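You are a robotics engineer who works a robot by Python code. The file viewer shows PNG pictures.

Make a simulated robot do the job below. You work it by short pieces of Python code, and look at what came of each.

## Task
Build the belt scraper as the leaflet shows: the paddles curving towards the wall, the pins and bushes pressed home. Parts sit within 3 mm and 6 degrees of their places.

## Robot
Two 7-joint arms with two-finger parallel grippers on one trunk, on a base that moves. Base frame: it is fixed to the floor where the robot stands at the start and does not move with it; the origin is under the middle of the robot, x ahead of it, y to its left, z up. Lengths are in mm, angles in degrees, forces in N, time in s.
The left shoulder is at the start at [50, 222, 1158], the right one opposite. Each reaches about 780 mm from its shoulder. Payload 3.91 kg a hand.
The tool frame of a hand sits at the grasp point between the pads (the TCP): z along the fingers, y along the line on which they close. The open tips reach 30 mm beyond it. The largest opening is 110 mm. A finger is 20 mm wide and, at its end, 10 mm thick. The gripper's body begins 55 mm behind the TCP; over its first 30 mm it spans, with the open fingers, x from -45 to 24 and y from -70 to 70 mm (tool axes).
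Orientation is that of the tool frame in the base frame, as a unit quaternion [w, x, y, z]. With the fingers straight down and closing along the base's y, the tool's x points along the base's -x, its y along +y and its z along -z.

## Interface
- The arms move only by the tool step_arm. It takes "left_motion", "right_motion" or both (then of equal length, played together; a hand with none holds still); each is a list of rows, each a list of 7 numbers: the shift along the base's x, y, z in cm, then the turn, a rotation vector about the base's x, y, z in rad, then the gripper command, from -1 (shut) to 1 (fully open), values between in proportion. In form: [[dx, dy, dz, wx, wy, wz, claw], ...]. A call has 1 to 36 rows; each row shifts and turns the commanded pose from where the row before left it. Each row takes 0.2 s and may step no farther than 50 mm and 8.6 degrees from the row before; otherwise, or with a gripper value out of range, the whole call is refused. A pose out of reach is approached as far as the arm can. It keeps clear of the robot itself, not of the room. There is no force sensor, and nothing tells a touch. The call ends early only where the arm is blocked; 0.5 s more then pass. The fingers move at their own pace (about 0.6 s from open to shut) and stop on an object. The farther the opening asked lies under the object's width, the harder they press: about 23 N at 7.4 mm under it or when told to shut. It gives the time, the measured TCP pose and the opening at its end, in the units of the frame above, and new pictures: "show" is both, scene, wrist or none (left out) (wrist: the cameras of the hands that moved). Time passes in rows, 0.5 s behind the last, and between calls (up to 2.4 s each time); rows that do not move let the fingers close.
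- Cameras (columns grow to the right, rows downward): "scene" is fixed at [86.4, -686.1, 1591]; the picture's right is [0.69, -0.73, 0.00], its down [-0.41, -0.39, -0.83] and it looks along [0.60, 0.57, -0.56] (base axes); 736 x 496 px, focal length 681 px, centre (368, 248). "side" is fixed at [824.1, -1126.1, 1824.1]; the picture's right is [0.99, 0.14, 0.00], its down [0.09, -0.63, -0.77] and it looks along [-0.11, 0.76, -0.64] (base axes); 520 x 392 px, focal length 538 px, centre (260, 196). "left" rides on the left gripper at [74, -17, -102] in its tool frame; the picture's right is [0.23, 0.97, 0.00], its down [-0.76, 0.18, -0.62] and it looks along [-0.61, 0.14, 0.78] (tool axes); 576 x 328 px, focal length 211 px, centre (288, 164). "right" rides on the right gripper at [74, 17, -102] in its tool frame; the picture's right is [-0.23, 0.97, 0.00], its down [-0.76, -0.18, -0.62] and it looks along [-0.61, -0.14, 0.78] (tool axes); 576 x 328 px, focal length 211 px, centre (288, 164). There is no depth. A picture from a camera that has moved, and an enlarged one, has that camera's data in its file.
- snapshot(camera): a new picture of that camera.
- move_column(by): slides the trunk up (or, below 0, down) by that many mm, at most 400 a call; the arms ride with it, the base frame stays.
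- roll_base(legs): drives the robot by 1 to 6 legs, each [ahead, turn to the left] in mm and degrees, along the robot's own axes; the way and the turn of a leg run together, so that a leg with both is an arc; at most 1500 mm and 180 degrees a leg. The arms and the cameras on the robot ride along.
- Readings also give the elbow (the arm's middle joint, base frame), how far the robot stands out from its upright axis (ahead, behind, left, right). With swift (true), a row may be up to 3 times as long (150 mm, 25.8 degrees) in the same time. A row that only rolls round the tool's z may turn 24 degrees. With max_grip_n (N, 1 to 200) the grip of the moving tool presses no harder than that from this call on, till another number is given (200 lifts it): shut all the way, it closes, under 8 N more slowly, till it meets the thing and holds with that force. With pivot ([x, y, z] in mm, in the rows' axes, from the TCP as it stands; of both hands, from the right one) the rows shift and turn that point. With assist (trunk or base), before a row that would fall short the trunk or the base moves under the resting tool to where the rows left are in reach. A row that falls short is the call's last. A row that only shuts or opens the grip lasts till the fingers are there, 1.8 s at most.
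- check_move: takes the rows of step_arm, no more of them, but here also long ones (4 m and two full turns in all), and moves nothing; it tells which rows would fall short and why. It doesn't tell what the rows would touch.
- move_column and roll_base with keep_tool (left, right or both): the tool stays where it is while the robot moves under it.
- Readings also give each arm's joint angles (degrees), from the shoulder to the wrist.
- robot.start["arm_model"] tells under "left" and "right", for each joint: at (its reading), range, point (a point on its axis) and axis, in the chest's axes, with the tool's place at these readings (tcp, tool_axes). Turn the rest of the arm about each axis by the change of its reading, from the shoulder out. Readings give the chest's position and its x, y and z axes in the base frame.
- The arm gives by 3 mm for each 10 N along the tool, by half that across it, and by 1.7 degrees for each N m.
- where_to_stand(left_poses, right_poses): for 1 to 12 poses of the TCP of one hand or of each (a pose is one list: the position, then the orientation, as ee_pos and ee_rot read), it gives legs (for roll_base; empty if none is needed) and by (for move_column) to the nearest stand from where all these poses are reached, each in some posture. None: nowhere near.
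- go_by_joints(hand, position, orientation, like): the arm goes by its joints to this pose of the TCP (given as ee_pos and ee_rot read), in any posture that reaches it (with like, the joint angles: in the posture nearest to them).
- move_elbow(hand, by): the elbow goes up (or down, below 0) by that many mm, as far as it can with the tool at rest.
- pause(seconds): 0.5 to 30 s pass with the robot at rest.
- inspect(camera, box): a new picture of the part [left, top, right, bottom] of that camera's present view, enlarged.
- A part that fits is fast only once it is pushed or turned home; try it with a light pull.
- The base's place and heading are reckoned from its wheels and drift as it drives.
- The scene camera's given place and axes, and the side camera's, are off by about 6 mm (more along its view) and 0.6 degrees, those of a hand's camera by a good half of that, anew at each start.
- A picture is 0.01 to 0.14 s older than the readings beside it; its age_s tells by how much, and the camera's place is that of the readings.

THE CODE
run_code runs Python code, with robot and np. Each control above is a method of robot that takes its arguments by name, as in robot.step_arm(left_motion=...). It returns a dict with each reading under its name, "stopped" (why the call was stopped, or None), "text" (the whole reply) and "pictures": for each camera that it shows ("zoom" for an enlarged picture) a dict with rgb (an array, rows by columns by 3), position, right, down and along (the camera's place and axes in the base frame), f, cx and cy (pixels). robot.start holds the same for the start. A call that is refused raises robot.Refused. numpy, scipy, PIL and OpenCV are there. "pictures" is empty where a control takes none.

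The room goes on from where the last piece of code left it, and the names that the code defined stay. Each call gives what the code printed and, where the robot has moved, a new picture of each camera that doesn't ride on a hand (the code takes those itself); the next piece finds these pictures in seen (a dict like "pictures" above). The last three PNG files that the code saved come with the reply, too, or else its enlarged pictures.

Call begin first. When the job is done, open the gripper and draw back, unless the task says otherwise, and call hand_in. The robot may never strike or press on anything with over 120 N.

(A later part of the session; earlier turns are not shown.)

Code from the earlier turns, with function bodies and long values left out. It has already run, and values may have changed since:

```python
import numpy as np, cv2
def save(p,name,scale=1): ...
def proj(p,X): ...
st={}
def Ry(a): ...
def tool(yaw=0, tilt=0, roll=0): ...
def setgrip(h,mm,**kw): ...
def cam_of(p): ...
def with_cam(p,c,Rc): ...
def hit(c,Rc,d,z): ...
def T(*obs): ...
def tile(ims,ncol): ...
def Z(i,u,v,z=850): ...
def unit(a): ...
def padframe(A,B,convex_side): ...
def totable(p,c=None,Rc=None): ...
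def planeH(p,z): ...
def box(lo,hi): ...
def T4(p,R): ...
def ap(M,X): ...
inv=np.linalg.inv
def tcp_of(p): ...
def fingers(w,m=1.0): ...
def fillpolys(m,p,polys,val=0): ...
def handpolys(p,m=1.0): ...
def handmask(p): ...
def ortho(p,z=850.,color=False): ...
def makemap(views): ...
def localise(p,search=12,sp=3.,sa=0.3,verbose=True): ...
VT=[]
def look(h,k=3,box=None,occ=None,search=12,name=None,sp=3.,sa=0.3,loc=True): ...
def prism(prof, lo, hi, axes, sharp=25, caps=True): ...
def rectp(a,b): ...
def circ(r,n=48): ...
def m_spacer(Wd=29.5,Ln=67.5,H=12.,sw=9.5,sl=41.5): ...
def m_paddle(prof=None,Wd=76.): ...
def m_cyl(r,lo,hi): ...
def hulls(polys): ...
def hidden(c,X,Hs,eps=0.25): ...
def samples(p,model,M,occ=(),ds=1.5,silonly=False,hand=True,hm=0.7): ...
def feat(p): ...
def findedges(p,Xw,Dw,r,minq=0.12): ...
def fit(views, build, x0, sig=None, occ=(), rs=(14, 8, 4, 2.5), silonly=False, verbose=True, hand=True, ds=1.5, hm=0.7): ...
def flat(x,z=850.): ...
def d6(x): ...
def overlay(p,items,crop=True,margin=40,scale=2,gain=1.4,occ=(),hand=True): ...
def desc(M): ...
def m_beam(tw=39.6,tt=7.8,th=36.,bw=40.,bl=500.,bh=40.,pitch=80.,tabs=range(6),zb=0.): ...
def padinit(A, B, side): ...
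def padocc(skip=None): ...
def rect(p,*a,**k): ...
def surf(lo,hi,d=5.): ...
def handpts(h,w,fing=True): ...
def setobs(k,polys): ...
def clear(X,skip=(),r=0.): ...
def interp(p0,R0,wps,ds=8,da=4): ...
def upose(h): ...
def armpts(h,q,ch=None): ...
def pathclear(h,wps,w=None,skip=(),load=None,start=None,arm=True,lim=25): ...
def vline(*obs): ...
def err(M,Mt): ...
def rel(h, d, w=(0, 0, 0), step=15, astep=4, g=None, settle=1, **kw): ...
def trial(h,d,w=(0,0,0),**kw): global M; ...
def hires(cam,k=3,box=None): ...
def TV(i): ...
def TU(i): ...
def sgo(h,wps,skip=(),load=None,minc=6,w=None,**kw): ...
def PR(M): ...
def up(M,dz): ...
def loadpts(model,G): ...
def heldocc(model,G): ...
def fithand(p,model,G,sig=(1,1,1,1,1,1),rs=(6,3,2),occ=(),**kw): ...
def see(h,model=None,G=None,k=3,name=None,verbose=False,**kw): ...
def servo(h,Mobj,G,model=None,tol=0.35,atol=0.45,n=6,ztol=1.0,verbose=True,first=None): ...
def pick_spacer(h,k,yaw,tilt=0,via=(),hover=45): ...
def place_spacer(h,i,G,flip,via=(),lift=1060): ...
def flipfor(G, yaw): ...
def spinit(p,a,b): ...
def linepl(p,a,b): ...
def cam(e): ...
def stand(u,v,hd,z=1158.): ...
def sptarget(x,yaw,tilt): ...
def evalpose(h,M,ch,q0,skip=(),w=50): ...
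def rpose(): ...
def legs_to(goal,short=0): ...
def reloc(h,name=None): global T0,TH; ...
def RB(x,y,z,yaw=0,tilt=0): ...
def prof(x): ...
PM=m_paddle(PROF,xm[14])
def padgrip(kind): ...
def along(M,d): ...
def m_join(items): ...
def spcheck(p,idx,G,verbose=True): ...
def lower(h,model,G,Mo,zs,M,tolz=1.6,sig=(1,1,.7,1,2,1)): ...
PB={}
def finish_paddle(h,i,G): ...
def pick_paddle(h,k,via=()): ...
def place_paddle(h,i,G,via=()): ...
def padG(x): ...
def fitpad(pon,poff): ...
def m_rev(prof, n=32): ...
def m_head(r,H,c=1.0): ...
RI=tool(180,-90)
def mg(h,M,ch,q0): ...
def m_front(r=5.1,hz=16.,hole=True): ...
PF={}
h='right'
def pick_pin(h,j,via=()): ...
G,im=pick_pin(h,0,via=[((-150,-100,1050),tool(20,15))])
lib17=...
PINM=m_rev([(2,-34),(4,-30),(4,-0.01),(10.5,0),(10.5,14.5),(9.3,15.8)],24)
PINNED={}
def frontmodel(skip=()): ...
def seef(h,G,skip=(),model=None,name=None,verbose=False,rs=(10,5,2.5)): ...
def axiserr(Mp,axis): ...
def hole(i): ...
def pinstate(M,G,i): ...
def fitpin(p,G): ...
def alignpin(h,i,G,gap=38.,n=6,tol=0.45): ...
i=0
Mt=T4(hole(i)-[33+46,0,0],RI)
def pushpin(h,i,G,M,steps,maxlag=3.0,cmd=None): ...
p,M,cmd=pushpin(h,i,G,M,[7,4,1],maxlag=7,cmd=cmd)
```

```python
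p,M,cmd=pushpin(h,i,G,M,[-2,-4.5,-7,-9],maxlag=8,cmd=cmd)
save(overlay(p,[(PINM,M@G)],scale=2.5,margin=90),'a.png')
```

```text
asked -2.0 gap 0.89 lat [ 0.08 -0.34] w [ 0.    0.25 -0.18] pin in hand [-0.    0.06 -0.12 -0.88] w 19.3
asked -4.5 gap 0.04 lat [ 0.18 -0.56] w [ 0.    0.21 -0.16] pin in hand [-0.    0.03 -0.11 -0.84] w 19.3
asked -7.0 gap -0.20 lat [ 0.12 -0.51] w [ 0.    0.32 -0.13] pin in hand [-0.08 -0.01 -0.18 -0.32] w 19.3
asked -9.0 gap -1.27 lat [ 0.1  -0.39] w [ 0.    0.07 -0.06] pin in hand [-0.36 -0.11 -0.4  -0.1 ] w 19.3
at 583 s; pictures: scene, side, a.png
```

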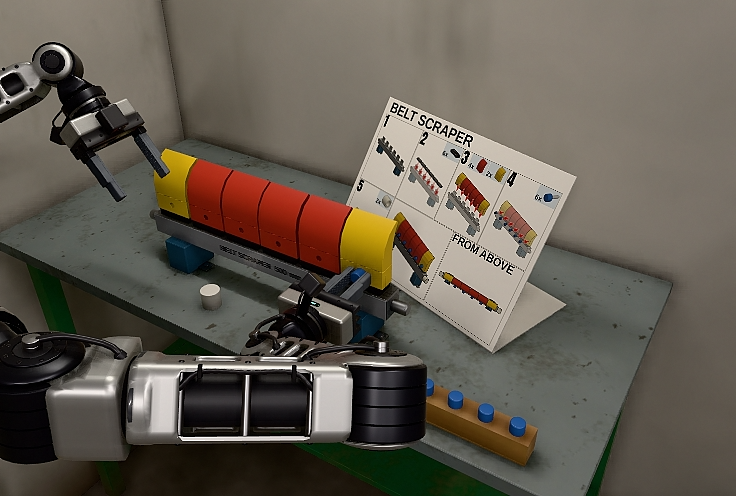

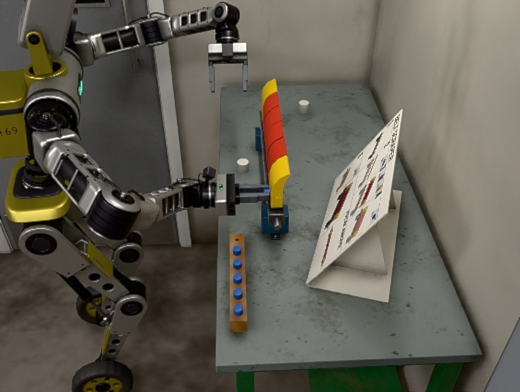

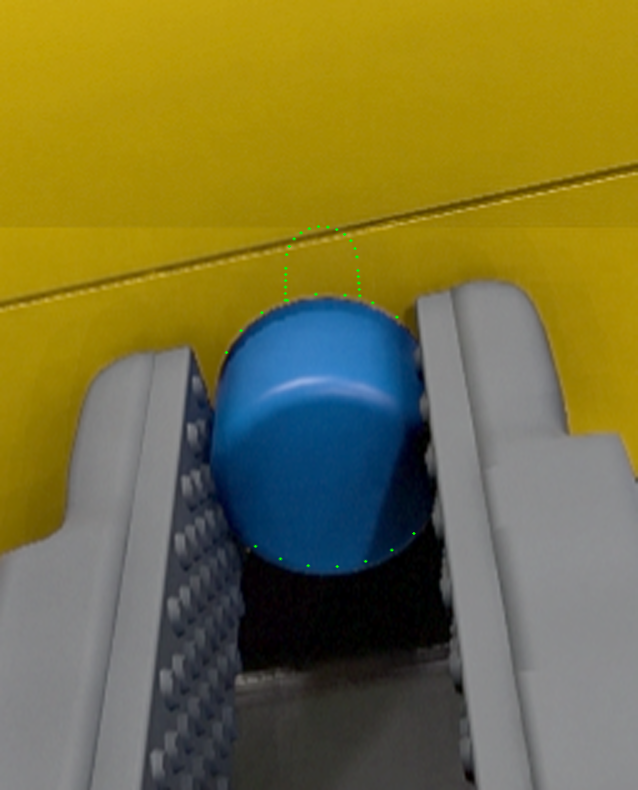

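```python
p,M,cmd=pushpin(h,i,G,M,[-1.2,1.0,-6,-1.2],maxlag=8,cmd=cmd)
setgrip(h,45); rel(h,(-45,0,0),step=8)
PINNED[i]=T4(hole(i),Ry(-90))
p,M=seef(h,None,verbose=True)
def pinpose(views,i):
    H=hole(i); PO=[ap(PB[k],S) for k in range(6) for S in PM['S']]
    x=fit(views,lambda x,p:(HEADM,T4(H+x,Ry(-90))),np.zeros(3),sig=(3,.7,.7),rs=(6,3,2),silonly=True,ds=0.8); return x
HEADM=m_rev([(10.5,0),(10.5,14.5),(9.3,15.8)],32)
x=pinpose([p],i)
pl=look('left',k=3,loc=False); uv=proj(pl,hole(i))/3
pl=look('left',k=6,box=[uv[0]-48,uv[1]-27,uv[0]+48,uv[1]+27],loc=False); save(pl,'b.png',2)
save(overlay(p,[(HEADM,PINNED[i])],scale=2.5,margin=90),'a.png')
```

```text
asked -1.2 gap -1.27 lat [ 0.07 -0.35] w [ 0.    0.29 -0.06] pin in hand [-0.38 -0.13 -0.4  -0.04] w 19.3
asked 1.0 gap -1.23 lat [ 0.07 -0.4 ] w [ 0.    0.19 -0.09] pin in hand [-0.38 -0.11 -0.4  -0.06] w 19.3
asked -6.0 gap -1.24 lat [ 0.1  -0.33] w [ 0.    0.34 -0.16] pin in hand [-0.37 -0.1  -0.39  0.17] w 19.3
asked -1.2 gap -1.27 lat [ 0.1  -0.31] w [ 0.    0.35 -0.15] pin in hand [-0.37 -0.1  -0.4  -0.01] w 19.3
right width 45.3
fit [ 0.02 -0.55 -0.75 -0.07  0.03 -0.04] n=484 res 0.19 px inl 0.95 sd [0.18 0.1  0.33 0.02 0.09 0.03]
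fit [ 0.2  -0.01  0.16] n=92 res 0.18 px inl 1.00 sd [0.52 0.07 0.22]
at 592 s; pictures: scene, side, b.png, a.png
```

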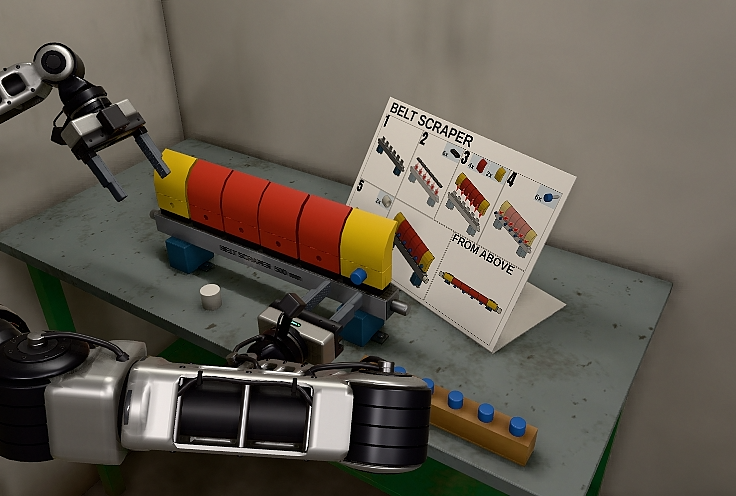

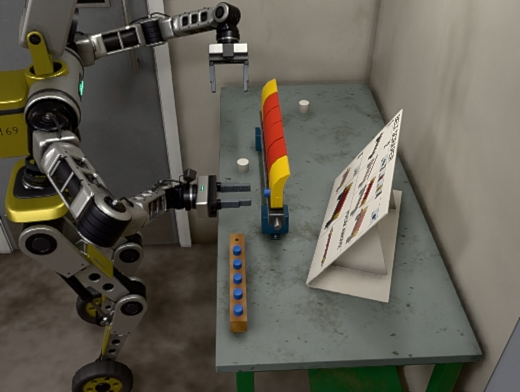

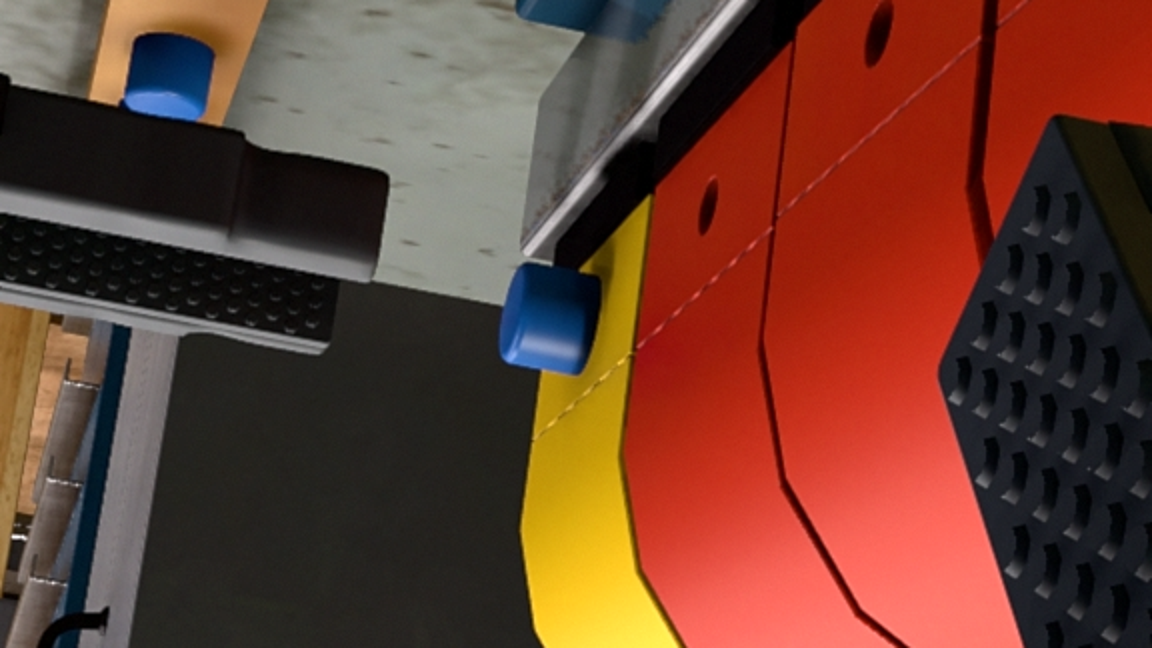

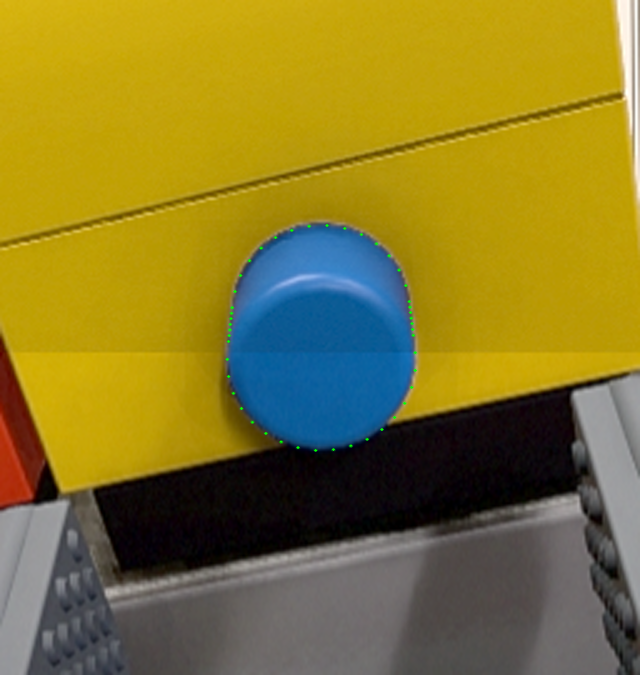

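```python
sgo('left',[((-220,230,1170),tool(-30,25)),((-240,275,1240),tool(0,35))],minc=12)
lib18=r'''
def fetch_pin(j):
    h='right'; p0,R0=upose(h)
    via=[((-150,p0[1],1000),None),((-160,min(p0[1],-150),1020),tool(150,-45)),((-130,-300,1020),tool(95,0))]
    G,im=pick_pin(h,j,via=via); G[1,3]=-0.22
    p=look(h,k=3,box=[192,60,384,169],loc=False); x=fitpin(p,G); print(' in hand',x,fit.last['inl'])
    assert abs(x[0])<0.8 and abs(x[3])<1.5
    return G
def set_pin(i,G):
    h='right'; p0,R0=upose(h); Mt=T4(hole(i)-[33+46,0,0],RI)
    sgo(h,[((-130,p0[1],1010),None),((-150,-250,1010),tool(150,-40)),((-135,min(TV(i),-120),980),RI),PR(T4([-35,0,0],np.eye(3))@Mt),PR(Mt)],load=loadpts(PINM,G))
    p,M=alignpin(h,i,G,tol=0.55,n=5); x=fitpin(p,G); print(' in hand',x); assert abs(x[0])<0.8 and abs(x[3])<1.5
    p,M,cmd=pushpin(h,i,G,M,[28,19],maxlag=3); assert pinstate(M,G,i)['gap']<22.1
    p,M,cmd=pushpin(h,i,G,M,[10,3,-2.5,-5.5,-7.5],maxlag=7.5,cmd=cmd); g=pinstate(M,G,i)['gap']; assert g<1.2
    p,M,cmd=pushpin(h,i,G,M,[g+2.2,-6,g],maxlag=8,cmd=cmd)
    setgrip(h,45); rel(h,(-45,0,0),step=8)
    PINNED[i]=T4(hole(i),Ry(-90)); setobs('head%d'%i,[ap(PINNED[i],S) for S in HEADM['S']])
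    p,M=seef(h,None); x=pinpose([p],i)
    save(overlay(p,[(HEADM,PINNED[i])],scale=2.,margin=90),'a.png')
'''
open('lib18.py','w').write(lib18); exec(lib18)
setobs('head0',[ap(PINNED[0],S) for S in HEADM['S']])
G=fetch_pin(1); set_pin(1,G)
```

```text
clear {'arm-door': 18.5}
left uvz=[-241.97  276.03 1239.4 ] z=[0.577, -0.0, -0.817] x=[-0.817, 0.004, -0.577] w=79.9 j=[118.6, 53.5, -70.2, 116.9, 96.0, -99.9, 55.6] elb=[-464.25  500.08 1251.9 ] chest=[-599.65   20.22 1153.2 ] err 2.3 0.3
right width 40.3
clear {'pin1': 17.5}
Traceback (most recent call last):
  File "code92", line 25, in <module>
    G=fetch_pin(1); set_pin(1,G)
  File "code85", line 8, in pick_pin
    sgo(h,list(via)+[PR(up(Mt,90)),PR(up(Mt,30))])
    ~~~^^^^^^^^^^^^^^^^^^^^^^^^^^^^^^^^^^^^^^^^^^^
RuntimeError: right hand would fall short: row 4, 5, 6, 7, 8, 9, 10 (row 4: joint 4 at its end (1 is at the shoulder); short by 3.0 mm and 6.0 degrees; another posture of the arm reaches the last pose; with assist the robot looks for a place from which the rows are in reach)
at 596 s; pictures: scene, side
```

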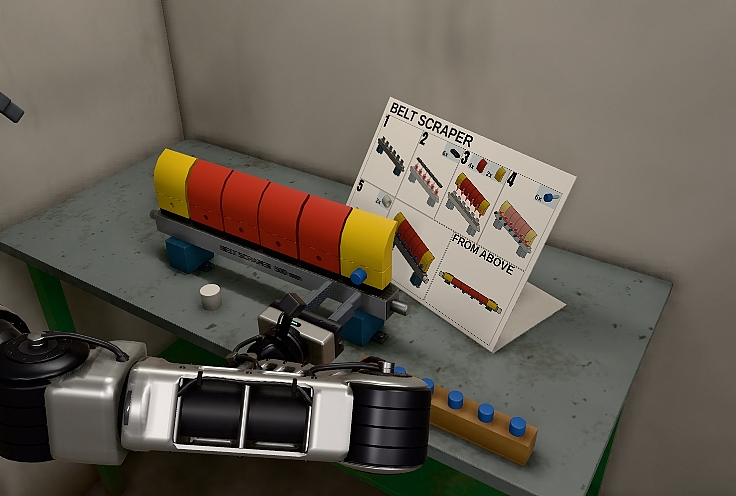

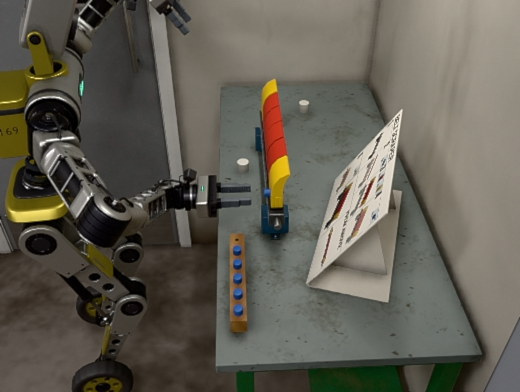

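```python
lib18=lib18.replace("via=[((-150,p0[1],1000),None),((-160,min(p0[1],-150),1020),tool(150,-45)),((-130,-300,1020),tool(95,0))]","via=[((-110,p0[1],985),None),((-112,-260,990),None),((-125,-320,1010),tool(150,-40)),((-110,-340,1020),tool(95,0))]")
lib18=lib18.replace("[((-130,p0[1],1010),None),((-150,-250,1010),tool(150,-40)),((-135,min(TV(i),-120),980),RI),PR(T4([-35,0,0],np.eye(3))@Mt),PR(Mt)]","[((-110,p0[1],1010),None),((-125,-320,1005),tool(150,-40)),((-120,-260,985),RI),PR(T4([-27,0,0],np.eye(3))@Mt),PR(Mt)]")
exec(lib18)
G=fetch_pin(1); set_pin(1,G)
```

```text
clear {'pin1': 17.5}
right uvz=[ -98.6  -319.97  955.6 ] z=[-0.001, 0.002, -1.0] x=[0.007, -1.0, -0.002] w=40.3 j=[90.4, 71.6, -93.1, 91.7, 90.2, -87.2, -60.8] elb=[-359.39 -443.96 1158.1 ] chest=[-600.75   18.81 1159.5 ] err 3.6 0.4
loc n=218 res 0.07 shift [-1.08  1.28 -2.02  0.03 -0.06 -0.06] sd [0.27 0.27 0.33]
fit [-100.03 -318.06] n=36 res 0.40 px inl 1.00 sd [0.08 0.12]
 before last [ 1.22 -0.58 -4.64] [ 0.1  -0.26  0.08]
 at [ 0.37 -1.18 -0.24] [ 0.12 -0.27  0.08]
right width 26.1
right width 19.1
 shut [ 0.37 -1.1  -0.02] [ 0.11 -0.24  0.07]
 in hand [-0.24 -0.08  0.19 -0.13] 1.0
clear {'pad1': 12.0, 'beam': 14.0, 'head0': 22.6, 'block': 23.9}
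right uvz=[ -91.34 -117.64  981.2 ] z=[1.0, 0.006, -0.007] x=[0.007, -0.001, 1.0] w=19.1 j=[72.8, 53.6, -111.0, 126.4, -30.2, -89.5, -69.5] elb=[-301.72 -388.39 1092.2 ] chest=[-601.36   19.85 1155.9 ] err 4.2 0.5
  align gap 45.2 tip [-1.84 -3.1 ] w [-0.   -0.52 -0.63]
  align gap 38.3 tip [ 0.1  -0.85] w [-0.   -0.06 -0.08]
  align gap 38.3 tip [ 0.25 -0.88] w [-0.   -0.07 -0.06]
  align gap 37.4 tip [-0.33  0.24] w [ 0.    0.05 -0.08]
 in hand [ 0.13 -0.03  0.01 -0.27]
asked 28.0 gap 28.10 lat [0.05 0.28] w [-0.   -0.02 -0.07] pin in hand [ 0.1  -0.03  0.04 -0.12] w 19.1
asked 19.0 gap 19.55 lat [0.26 0.37] w [-0.   -0.04 -0.11] pin in hand [ 0.21 -0.11 -0.03  0.66] w 19.1
asked 10.0 gap 14.82 lat [0.19 0.41] w [-0.   -0.06 -0.09] pin in hand [ 0.25 -0.05 -0.13  0.47] w 19.1
asked 3.0 gap 6.69 lat [0.13 0.2 ] w [-0.   -0.05 -0.11] pin in hand [ 0.25  0.02 -0.31  0.76] w 19.1
asked -2.5 gap 1.43 lat [0.08 0.12] w [ 0.    0.19 -0.06] pin in hand [ 0.09  0.06 -0.23  0.55] w 19.1
asked -5.5 gap 1.12 lat [-0.1  -0.17] w [-0.   -0.03 -0.05] pin in hand [ 0.05  0.1  -0.24  0.03] w 19.1
asked -7.5 gap 0.11 lat [-0.17 -0.21] w [0.   0.2  0.06] pin in hand [-0.26  0.06 -0.34 -0.08] w 19.1
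resistance
asked 2.3 gap 0.13 lat [-0.06 -0.26] w [ 0.    0.13 -0.17] pin in hand [-0.27  0.01 -0.35 -0.19] w 19.1
asked -6.0 gap 0.09 lat [-0.11 -0.22] w [ 0.    0.24 -0.01] pin in hand [-0.27  0.03 -0.35 -0.07] w 19.1
asked 0.1 gap 0.09 lat [-0.1  -0.21] w [ 0.    0.23 -0.05] pin in hand [-0.28  0.02 -0.34 -0.11] w 19.1
right width 45.5
fit [-1.27  0.13  0.34] n=92 res 0.15 px inl 1.00 sd [0.5  0.06 0.21]
at 635 s; pictures: scene, side, a.png
```

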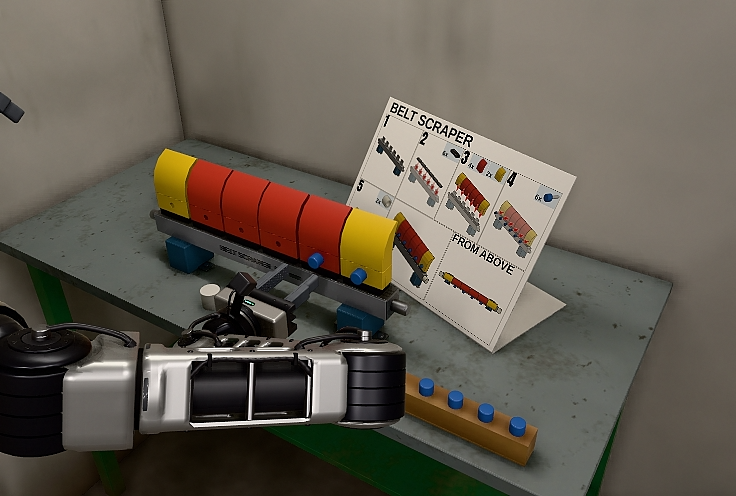

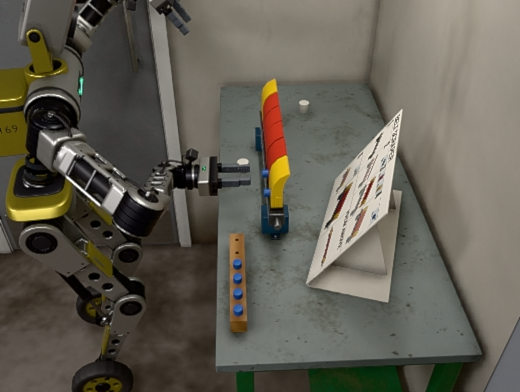

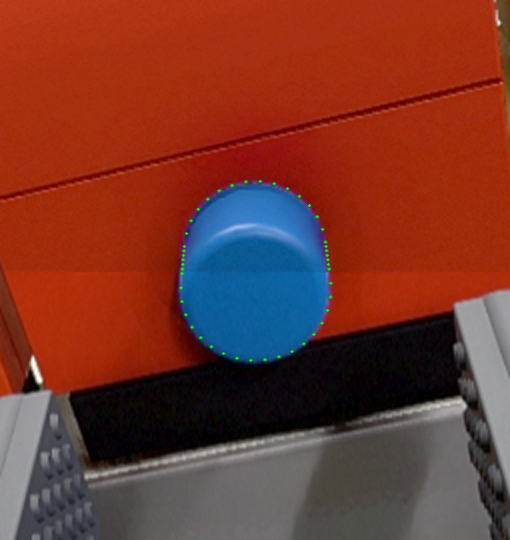

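```python
lib18=lib18.replace("assert g<1.2","assert g<PF[i][0]+0.7").replace("maxlag=7.5,cmd","maxlag=8.5,cmd"); exec(lib18)
G=fetch_pin(2); set_pin(2,G)
```

```text
right width 40.1
clear {'pin2': 17.5}
right uvz=[ -98.86 -362.53  950.  ] z=[-0.003, -0.003, -1.0] x=[-0.001, -1.0, 0.003] w=40.1 j=[86.0, 74.9, -89.4, 87.5, 89.1, -86.9, -67.7] elb=[-373.09 -454.51 1158.7 ] chest=[-601.83   20.04 1164.2 ] err 3.2 0.2
loc n=202 res 0.06 shift [-0.2   1.   -0.7   0.   -0.01 -0.14] sd [0.22 0.22 0.28]
fit [-100.01 -362.98] n=36 res 0.36 px inl 1.00 sd [0.08 0.12]
 before last [ 0.24  0.97 -6.1 ] [ 0.04 -0.04  0.03]
 at [0.18 0.88 0.24] [ 0.06 -0.02  0.04]
right width 26.4
right width 19.0
 shut [0.18 0.9  0.23] [ 0.05 -0.02  0.03]
 in hand [-0.18 -0.07  0.18 -0.21] 1.0
clear {'pad2': 12.2, 'beam': 12.9, 'head0': 23.4, 'head1': 24.4}
right uvz=[-91.63 -40.22 976.1 ] z=[1.0, 0.002, -0.004] x=[0.004, -0.002, 1.0] w=19.0 j=[66.0, 37.9, -102.5, 119.4, -28.8, -96.5, -76.7] elb=[-269.91 -320.27 1051.6 ] chest=[-601.52   19.57 1158.8 ] err 2.5 0.3
  align gap 45.5 tip [0.11 1.57] w [-0.   -0.2  -0.16]
  align gap 39.6 tip [-0.31  0.13] w [-0.   -0.27 -0.15]
  align gap 38.2 tip [0.07 0.17] w [-0.   -0.2  -0.14]
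 in hand [ 0.21  0.01 -0.02 -0.2 ]
asked 28.0 gap 28.53 lat [-0.91 -0.66] w [-0.   -0.25 -0.15] pin in hand [ 0.23  0.    0.01 -0.37] w 19.0
asked 19.0 gap 20.01 lat [ 0.05 -0.11] w [-0.   -0.27 -0.19] pin in hand [ 0.27  0.01 -0.05 -0.47] w 19.0
asked 10.0 gap 13.36 lat [-0.   -0.01] w [-0.   -0.26 -0.26] pin in hand [ 0.24  0.01 -0.1   0.28] w 19.0
asked 3.0 gap 5.41 lat [-0.   -0.08] w [-0.   -0.35 -0.19] pin in hand [ 0.22  0.03 -0.27  1.38] w 19.0
asked -2.5 gap 0.49 lat [ 0.03 -0.11] w [-0.   -0.32 -0.25] pin in hand [ 0.13  0.08 -0.2  -0.43] w 19.0
asked -5.5 gap 0.07 lat [ 0.18 -0.51] w [-0.   -0.4  -0.04] pin in hand [ 0.12  0.12 -0.18 -0.42] w 19.0
asked -7.5 gap -0.58 lat [ 0.19 -0.52] w [-0.   -0.32 -0.  ] pin in hand [-0.15  0.1  -0.29 -0.56] w 19.0
asked 1.6 gap -0.51 lat [ 0.27 -0.6 ] w [-0.   -0.54 -0.11] pin in hand [-0.13  0.04 -0.3  -0.71] w 19.0
asked -6.0 gap -0.54 lat [ 0.22 -0.55] w [-0.   -0.31 -0.04] pin in hand [-0.14  0.09 -0.3  -0.48] w 19.0
asked -0.6 gap -0.55 lat [ 0.22 -0.56] w [-0.   -0.29 -0.04] pin in hand [-0.16  0.11 -0.29 -0.51] w 19.0
right width 45.3
fit [-0.1  -0.14  0.4 ] n=92 res 0.17 px inl 1.00 sd [0.51 0.07 0.23]
at 676 s; pictures: scene, side, a.png
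```

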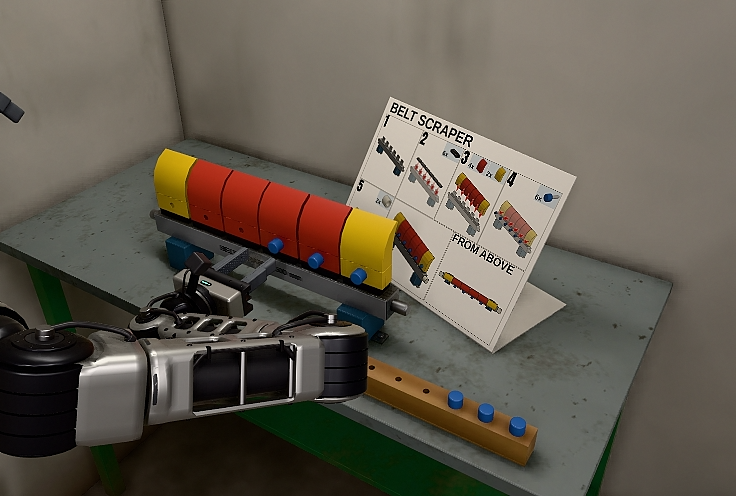

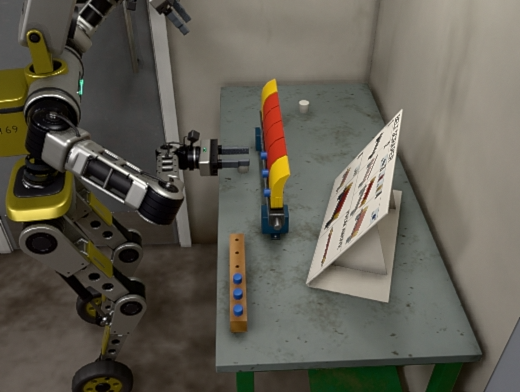

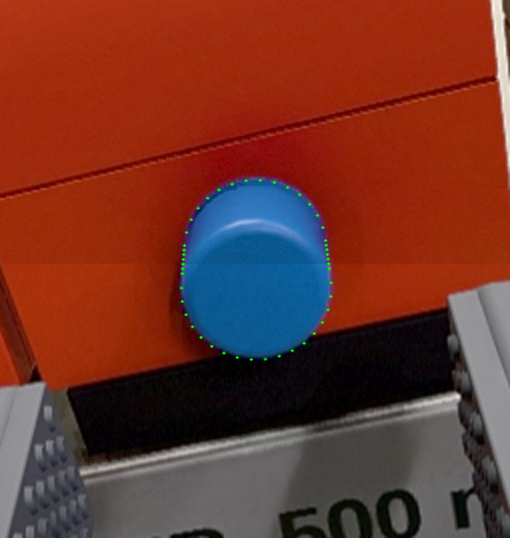

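```python
G=fetch_pin(3); set_pin(3,G)
```

```text
right width 40.1
clear {'pin3': 17.5}
right uvz=[-100.63 -411.21  952.6 ] z=[0.004, 0.001, -1.0] x=[0.005, -1.0, -0.001] w=40.1 j=[80.6, 77.6, -82.5, 82.0, 88.2, -87.9, -76.4] elb=[-385.61 -459.07 1152.8 ] chest=[-600.63   19.4  1161.9 ] err 3.4 0.4
loc n=288 res 0.05 shift [-0.85 -0.17 -0.14  0.05 -0.04 -0.06] sd [0.15 0.23 0.27]
fit [ -99.99 -408.22] n=36 res 0.36 px inl 1.00 sd [0.08 0.12]
 before last [ 0.    0.16 -5.01] [ 0.21 -0.1  -0.22]
 at [-0.09 -0.82 -0.35] [ 0.18 -0.08 -0.23]
right width 26.5
right width 19.2
 shut [-0.07 -0.7  -0.44] [ 0.18 -0.11 -0.21]
 in hand [-0.14 -0.11  0.14 -0.09] 0.987012987012987
clear {'pad3': 11.5, 'beam': 14.0, 'head2': 22.3, 'head0': 22.6, 'head1': 23.4, 'block': 24.8}
right uvz=[-93.8   41.66 976.4 ] z=[1.0, 0.003, -0.008] x=[0.008, -0.004, 1.0] w=19.2 j=[60.8, 22.4, -95.9, 108.2, -29.7, -98.4, -82.7] elb=[-256.6  -241.55 1024.6 ] chest=[-600.63   19.4  1161.8 ] err 3.0 0.5
  align gap 46.6 tip [-1.52  1.17] w [-0.   -0.67 -0.33]
  align gap 37.8 tip [-0.04 -0.26] w [ 0.    0.02 -0.49]
 in hand [ 0.29 -0.02 -0.02 -0.25]
asked 28.0 gap 28.46 lat [ 0.11 -0.81] w [ 0.    0.06 -0.48] pin in hand [ 0.31 -0.06 -0.05 -0.63] w 19.2
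asked 19.0 gap 20.54 lat [-0.05 -0.5 ] w [-0.   -0.15 -0.4 ] pin in hand [ 0.31  0.03 -0.07 -0.72] w 19.2
asked 10.0 gap 14.52 lat [-0.06 -0.56] w [-0.   -0.1  -0.37] pin in hand [ 0.28  0.   -0.12  0.29] w 19.2
asked 3.0 gap 7.21 lat [-0.11 -0.39] w [ 0.    0.16 -0.41] pin in hand [ 0.25  0.01 -0.25  0.52] w 19.2
asked -2.5 gap 1.38 lat [-0.16 -0.27] w [ 0.    0.08 -0.5 ] pin in hand [ 0.2   0.02 -0.22 -0.03] w 19.2
asked -5.5 gap 0.14 lat [-0.13 -0.36] w [ 0.    0.07 -0.52] pin in hand [ 0.08  0.03 -0.16  0.08] w 19.2
asked -7.5 gap 0.08 lat [-0.19 -0.33] w [ 0.    0.05 -0.48] pin in hand [ 0.09  0.07 -0.2  -0.42] w 19.2
asked 2.3 gap 0.03 lat [-0.06 -0.25] w [-0.   -0.02 -0.57] pin in hand [ 0.11  0.01 -0.18 -0.06] w 19.2
asked -6.0 gap 0.34 lat [-0.1  -0.47] w [ 0.   0.1 -0.2] pin in hand [ 0.09  0.08 -0.18 -0.42] w 19.2
asked 0.1 gap 0.31 lat [-0.06 -0.43] w [ 0.    0.08 -0.33] pin in hand [ 0.1   0.04 -0.18 -0.44] w 19.2
right width 45.2
fit [-0.21  0.11  0.34] n=92 res 0.15 px inl 1.00 sd [0.53 0.07 0.22]
at 716 s; pictures: scene, side, a.png
```

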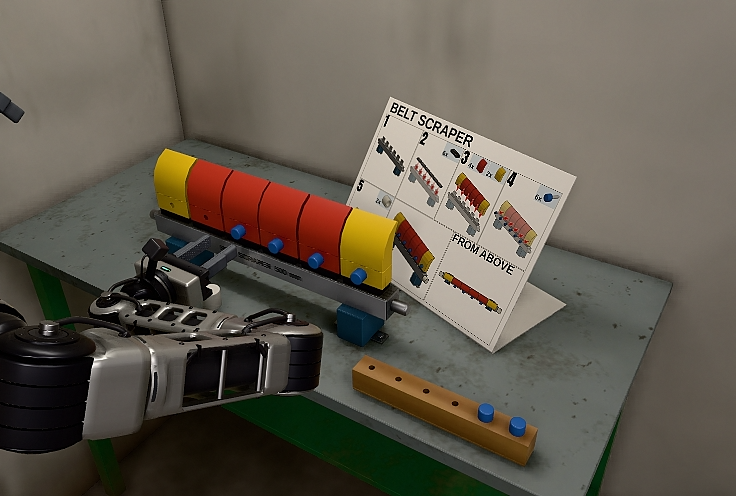

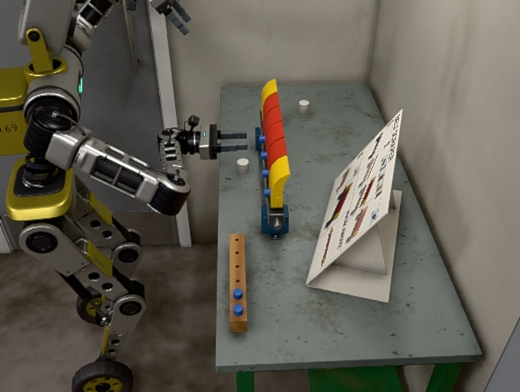

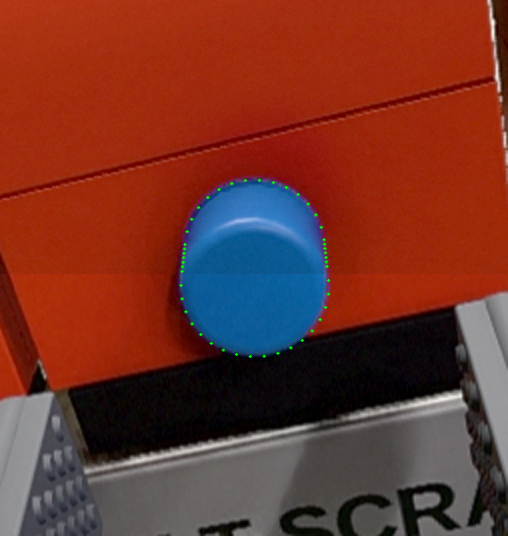

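```python
G=fetch_pin(4); set_pin(4,G)
```

```text
right width 40.5
clear {'pin4': 17.5}
right uvz=[ -98.79 -453.47  954.3 ] z=[-0.001, 0.004, -1.0] x=[-0.003, -1.0, -0.004] w=40.5 j=[75.0, 77.5, -75.7, 73.3, 87.2, -88.7, -84.8] elb=[-384.96 -462.46 1153.3 ] chest=[-602.52   19.67 1169.2 ] err 1.9 0.3
loc n=331 res 0.05 shift [ 0.41  0.78 -0.14  0.1  -0.03 -0.08] sd [0.13 0.24 0.21]
fit [-100.01 -453.1 ] n=36 res 0.36 px inl 1.00 sd [0.08 0.12]
 before last [ 1.73 -1.07 -3.24] [-0.21  0.07  0.18]
 at [ 0.64 -0.44 -0.14] [-0.21  0.06  0.17]
right width 26.2
right width 19.5
 shut [ 0.67 -0.42  0.09] [-0.19  0.07 -0.32]
 in hand [-0.21 -0.07  0.17 -0.22] 0.9746835443037974
clear {'pad4': 12.1, 'beam': 14.5, 'head2': 23.1, 'head0': 23.2, 'head3': 23.6, 'head1': 24.1}
right uvz=[-90.9  121.31 977.1 ] z=[1.0, 0.0, 0.003] x=[-0.003, -0.005, 1.0] w=19.5 j=[56.9, 7.2, -90.0, 93.3, -33.1, -96.2, -87.5] elb=[-266.27 -164.11  995.3 ] chest=[-600.91   19.55 1159.1 ] err 2.6 0.4
  align gap 44.4 tip [-1.64  0.02] w [0.   0.43 0.07]
  align gap 38.4 tip [-0.22  0.13] w [0.   0.39 0.05]
 in hand [ 0.23  0.02 -0.01 -0.29]
asked 28.0 gap 29.82 lat [ 0.01 -0.88] w [0.   0.45 0.05] pin in hand [ 0.24 -0.    0.02 -0.12] w 19.5
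asked 19.0 gap 22.13 lat [ 0.02 -0.63] w [ 0.    0.42 -0.01] pin in hand [ 0.1  -0.09  0.09  0.06] w 19.5
resistance
Traceback (most recent call last):
  File "code96", line 2, in <module>
    G=fetch_pin(4); set_pin(4,G)
                    ~~~~~~~^^^^^
AssertionError
at 745 s; pictures: scene, side, 3069_zoom.png, 3070_zoom.png, 3071_zoom.png
```

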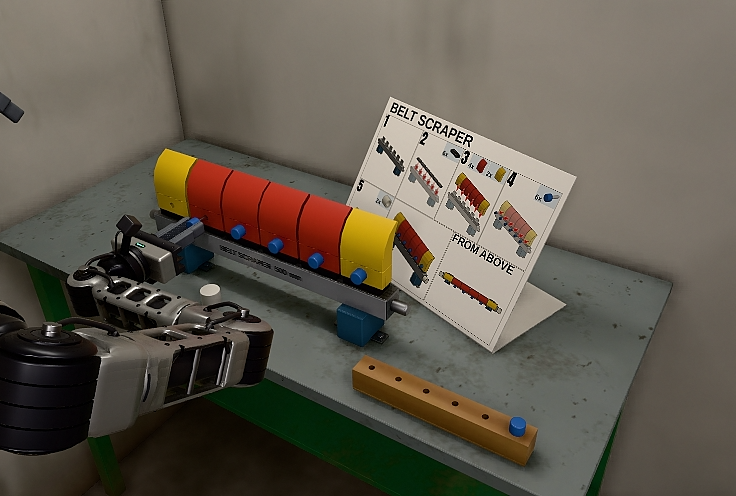

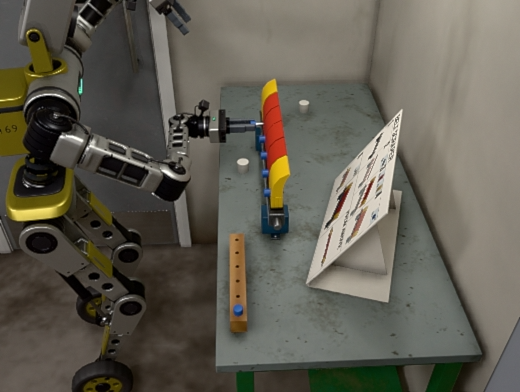

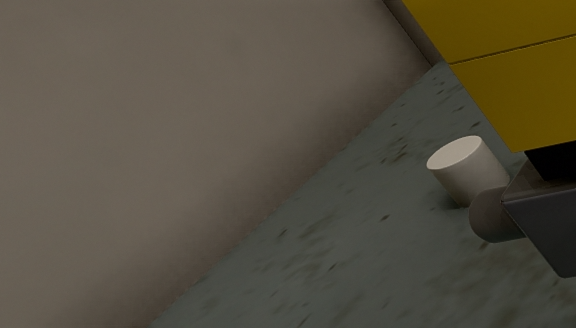

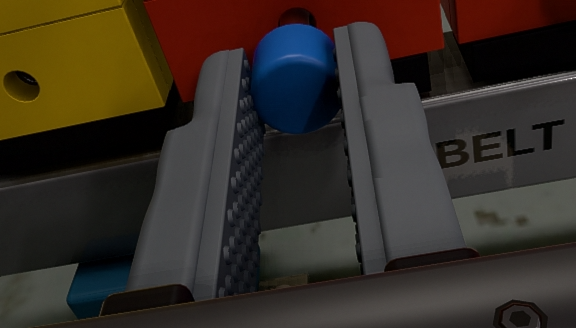

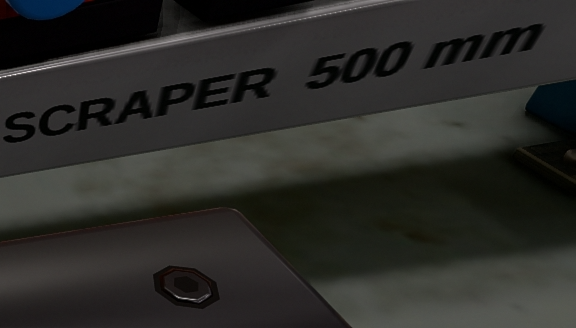

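```python
h='right'; i=4
rel(h,(0,0,-0.5)); p,M=seef(h,G,skip=(i,)); print(pinstate(M,G,i))
p,M,cmd=pushpin(h,i,G,M,[16,12,8],maxlag=6.5,cmd=19.)
save(overlay(p,[(PINM,M@G)],scale=2.5,margin=90),'a.png')
```

```text
{'gap': np.float64(21.954932499784015), 'tip': array([-12.04,   0.04,  -0.82]), 'head': array([21.95,  0.08, -0.43]), 'w': array([ 0.  ,  0.65, -0.07])}
asked 16.0 gap 17.98 lat [-0.05  0.58] w [ 0.    0.73 -0.02] pin in hand [ 0.13 -0.09 -0.06  0.53] w 19.5
asked 12.0 gap 15.43 lat [-0.07  0.54] w [0.   0.61 0.02] pin in hand [ 0.17 -0.04 -0.1   0.36] w 19.5
asked 8.0 gap 13.69 lat [-0.23  0.58] w [0.   0.7  0.01] pin in hand [ 0.14 -0.02 -0.13  0.5 ] w 19.5
at 749 s; pictures: scene, side, a.png
```

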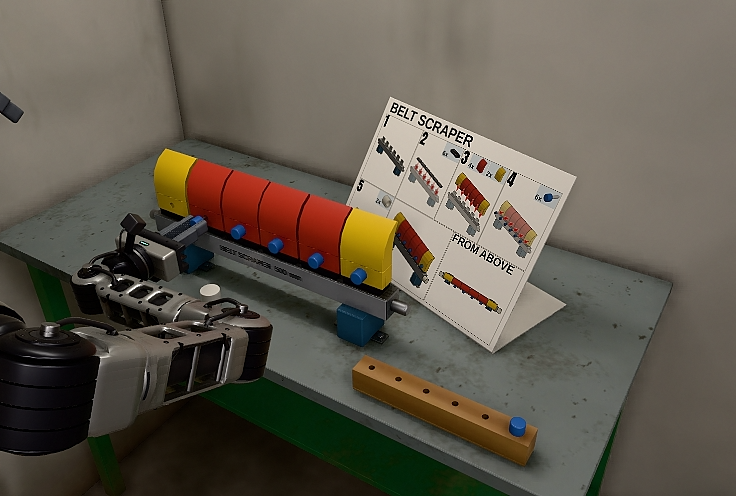

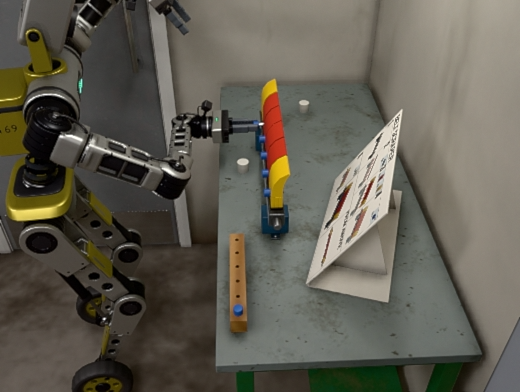

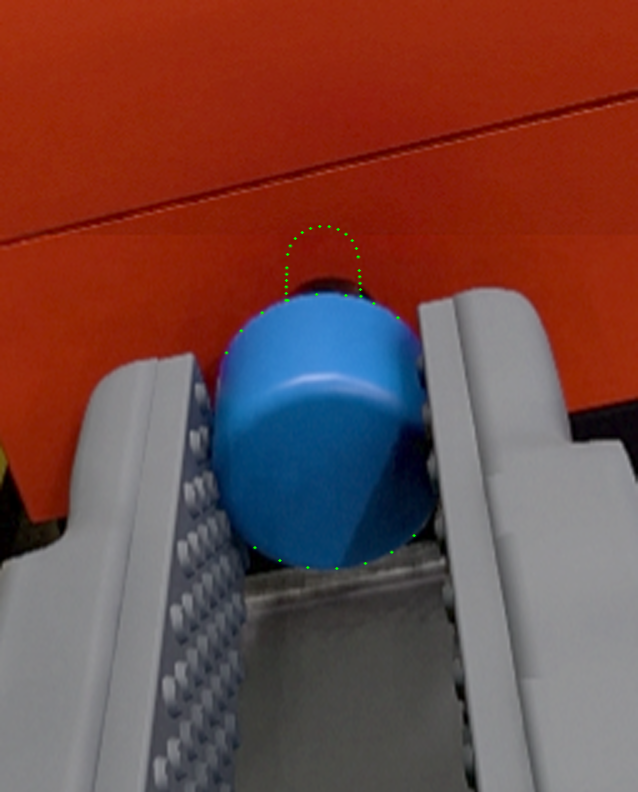

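```python
p,M,cmd=pushpin(h,i,G,M,[3,-2,-5.5,-8,-9.5],maxlag=9.8,cmd=cmd); g=pinstate(M,G,i)['gap']; print(g)
assert g<PF[i][0]+0.7
def endpin(i,G,M,cmd,base=0.):
    g=pinstate(M,G,i)['gap']
    p,M,cmd=pushpin(h,i,G,M,[g+2.2-base,-6-base,g-base],maxlag=10,cmd=cmd)
    setgrip(h,45); rel(h,(-45,0,0),step=8)
    PINNED[i]=T4(hole(i),Ry(-90)); setobs('head%d'%i,[ap(PINNED[i],S) for S in HEADM['S']])
    p,M=seef(h,None); x=pinpose([p],i)
    save(overlay(p,[(HEADM,PINNED[i])],scale=2.,margin=90),'a.png')
endpin(i,G,M,cmd,1.8)
```

```text
asked 3.0 gap 7.57 lat [-0.34  0.37] w [ 0.    0.52 -0.02] pin in hand [ 0.13  0.01 -0.31  0.9 ] w 19.5
asked -2.0 gap 2.46 lat [-0.33  0.24] w [ 0.    0.49 -0.02] pin in hand [ 0.13  0.03 -0.3   1.01] w 19.5
asked -5.5 gap 0.42 lat [-0.27  0.15] w [ 0.    0.47 -0.16] pin in hand [ 0.01  0.06 -0.25  0.19] w 19.5
asked -8.0 gap -0.01 lat [-0.31  0.07] w [ 0.    0.45 -0.07] pin in hand [-0.01  0.07 -0.23 -0.1 ] w 19.5
asked -9.5 gap -0.26 lat [-0.37 -0.04] w [ 0.    0.65 -0.09] pin in hand [-0.07  0.03 -0.24 -0.4 ] w 19.5
-0.2589304500776688
asked 0.1 gap -0.24 lat [-0.25 -0.1 ] w [ 0.    0.54 -0.4 ] pin in hand [-0.07  0.02 -0.25 -0.51] w 19.5
asked -7.8 gap -0.32 lat [-0.37 -0.23] w [ 0.    0.33 -0.03] pin in hand [-0.12  0.07 -0.19 -0.18] w 19.5
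asked -2.1 gap -0.37 lat [-0.29 -0.23] w [ 0.    0.51 -0.1 ] pin in hand [-0.13  0.04 -0.21 -0.19] w 19.5
right width 45.1
fit [-0.08  0.23  0.19] n=92 res 0.13 px inl 1.00 sd [0.5  0.07 0.21]
at 763 s; pictures: scene, side, a.png
```

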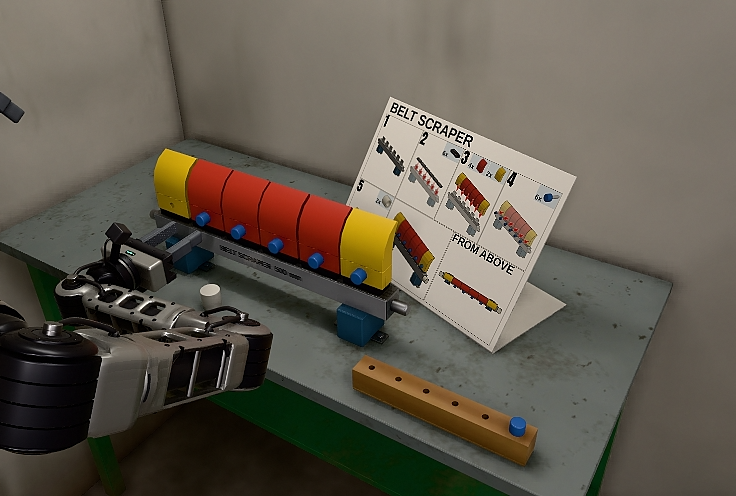

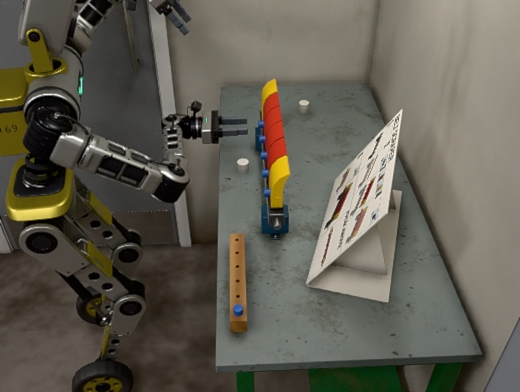

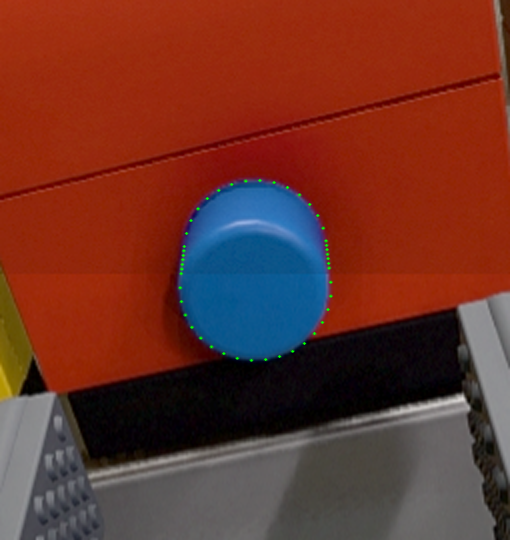

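```python
lib18=lib18.replace("[28,19],maxlag=3); assert pinstate(M,G,i)['gap']<22.1","[28,19],maxlag=4.2); assert pinstate(M,G,i)['gap']<23.2").replace("[10,3,-2.5,-5.5,-7.5],maxlag=8.5","[10,3,-2.5,-5.5,-8],maxlag=9"); exec(lib18)
G=fetch_pin(5); set_pin(5,G)
```

```text
right width 40.2
clear {'pin5': 17.5}
right uvz=[-101.38 -496.48  951.7 ] z=[-0.003, 0.003, -1.0] x=[0.003, -1.0, -0.003] w=40.2 j=[67.2, 76.7, -64.4, 64.5, 84.2, -91.0, -94.0] elb=[-382.53 -461.   1142.6 ] chest=[-601.01   20.08 1166.6 ] err 2.2 0.3
loc n=361 res 0.05 shift [-0.78  1.78 -1.23 -0.02 -0.06 -0.06] sd [0.1  0.19 0.19]
fit [ -99.99 -498.06] n=36 res 0.35 px inl 1.00 sd [0.08 0.12]
 before last [-1.09  0.86 -5.35] [-0.24 -0.12 -0.12]
 at [-0.73  0.31  0.29] [-0.23 -0.16 -0.11]
right width 26.3
right width 19.3
 shut [ 0.25  0.51 -0.72] [ 0.19  0.14 -0.09]
 in hand [-0.17 -0.06  0.2  -0.24] 0.987012987012987
clear {'pad5': 11.3, 'beam': 13.1, 'head2': 22.3, 'head0': 22.4, 'head4': 22.4, 'head3': 22.7, 'head1': 23.3, 'block': 24.1}
right uvz=[-91.93 200.71 980.1 ] z=[1.0, 0.002, -0.004] x=[0.004, 0.001, 1.0] w=19.3 j=[53.9, -8.7, -84.3, 75.0, -37.0, -91.2, -90.7] elb=[-288.94  -83.38  989.6 ] chest=[-601.63   20.   1158.  ] err 2.1 0.3
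  align gap 44.9 tip [-0.05  0.35] w [ 0.   -0.51  0.09]
  align gap 39.3 tip [-0.84 -0.55] w [ 0.   -0.08  0.14]
  align gap 37.9 tip [-0.46 -0.58] w [ 0.   -0.03  0.13]
  align gap 37.9 tip [-0.45  0.51] w [ 0.   -0.14  0.12]
 in hand [ 0.36  0.02  0.01 -0.32]
asked 28.0 gap 27.70 lat [0.16 1.27] w [ 0.   -0.01  0.13] pin in hand [0.26 0.09 0.08 0.69] w 19.3
asked 19.0 gap 20.01 lat [0.47 1.28] w [ 0.   -0.04  0.18] pin in hand [ 0.4  -0.02 -0.    0.54] w 19.3
asked 10.0 gap 13.89 lat [-0.1   0.48] w [ 0.   -0.24  0.52] pin in hand [ 0.36  0.03 -0.1   0.3 ] w 19.3
asked 3.0 gap 6.76 lat [-0.02  0.18] w [ 0.  -0.4  0.5] pin in hand [ 0.28  0.01 -0.26  0.8 ] w 19.3
asked -2.5 gap 1.25 lat [0.1  0.38] w [0.   0.   0.48] pin in hand [ 0.15  0.04 -0.16 -0.46] w 19.3
asked -5.5 gap 0.37 lat [0.08 0.08] w [ 0.   -0.34  0.34] pin in hand [ 0.12  0.06 -0.12 -0.44] w 19.3
asked -8.0 gap -0.23 lat [0.12 0.09] w [ 0.   -0.08  0.42] pin in hand [-0.14  0.05 -0.28 -0.28] w 19.3
asked 2.0 gap -0.26 lat [0.35 0.12] w [-0.   -0.08 -0.02] pin in hand [-0.14 -0.02 -0.29 -0.31] w 19.3
asked -6.0 gap -0.28 lat [0.13 0.12] w [ 0.   -0.08  0.5 ] pin in hand [-0.15  0.05 -0.29 -0.27] w 19.3
asked -0.2 gap -0.25 lat [0.21 0.09] w [ 0.   -0.24  0.31] pin in hand [-0.14  0.01 -0.27 -0.28] w 19.3
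right width 45.3
fit [-0.02 -0.22  0.09] n=92 res 0.20 px inl 1.00 sd [0.55 0.07 0.24]
at 809 s; pictures: scene, side, a.png
```

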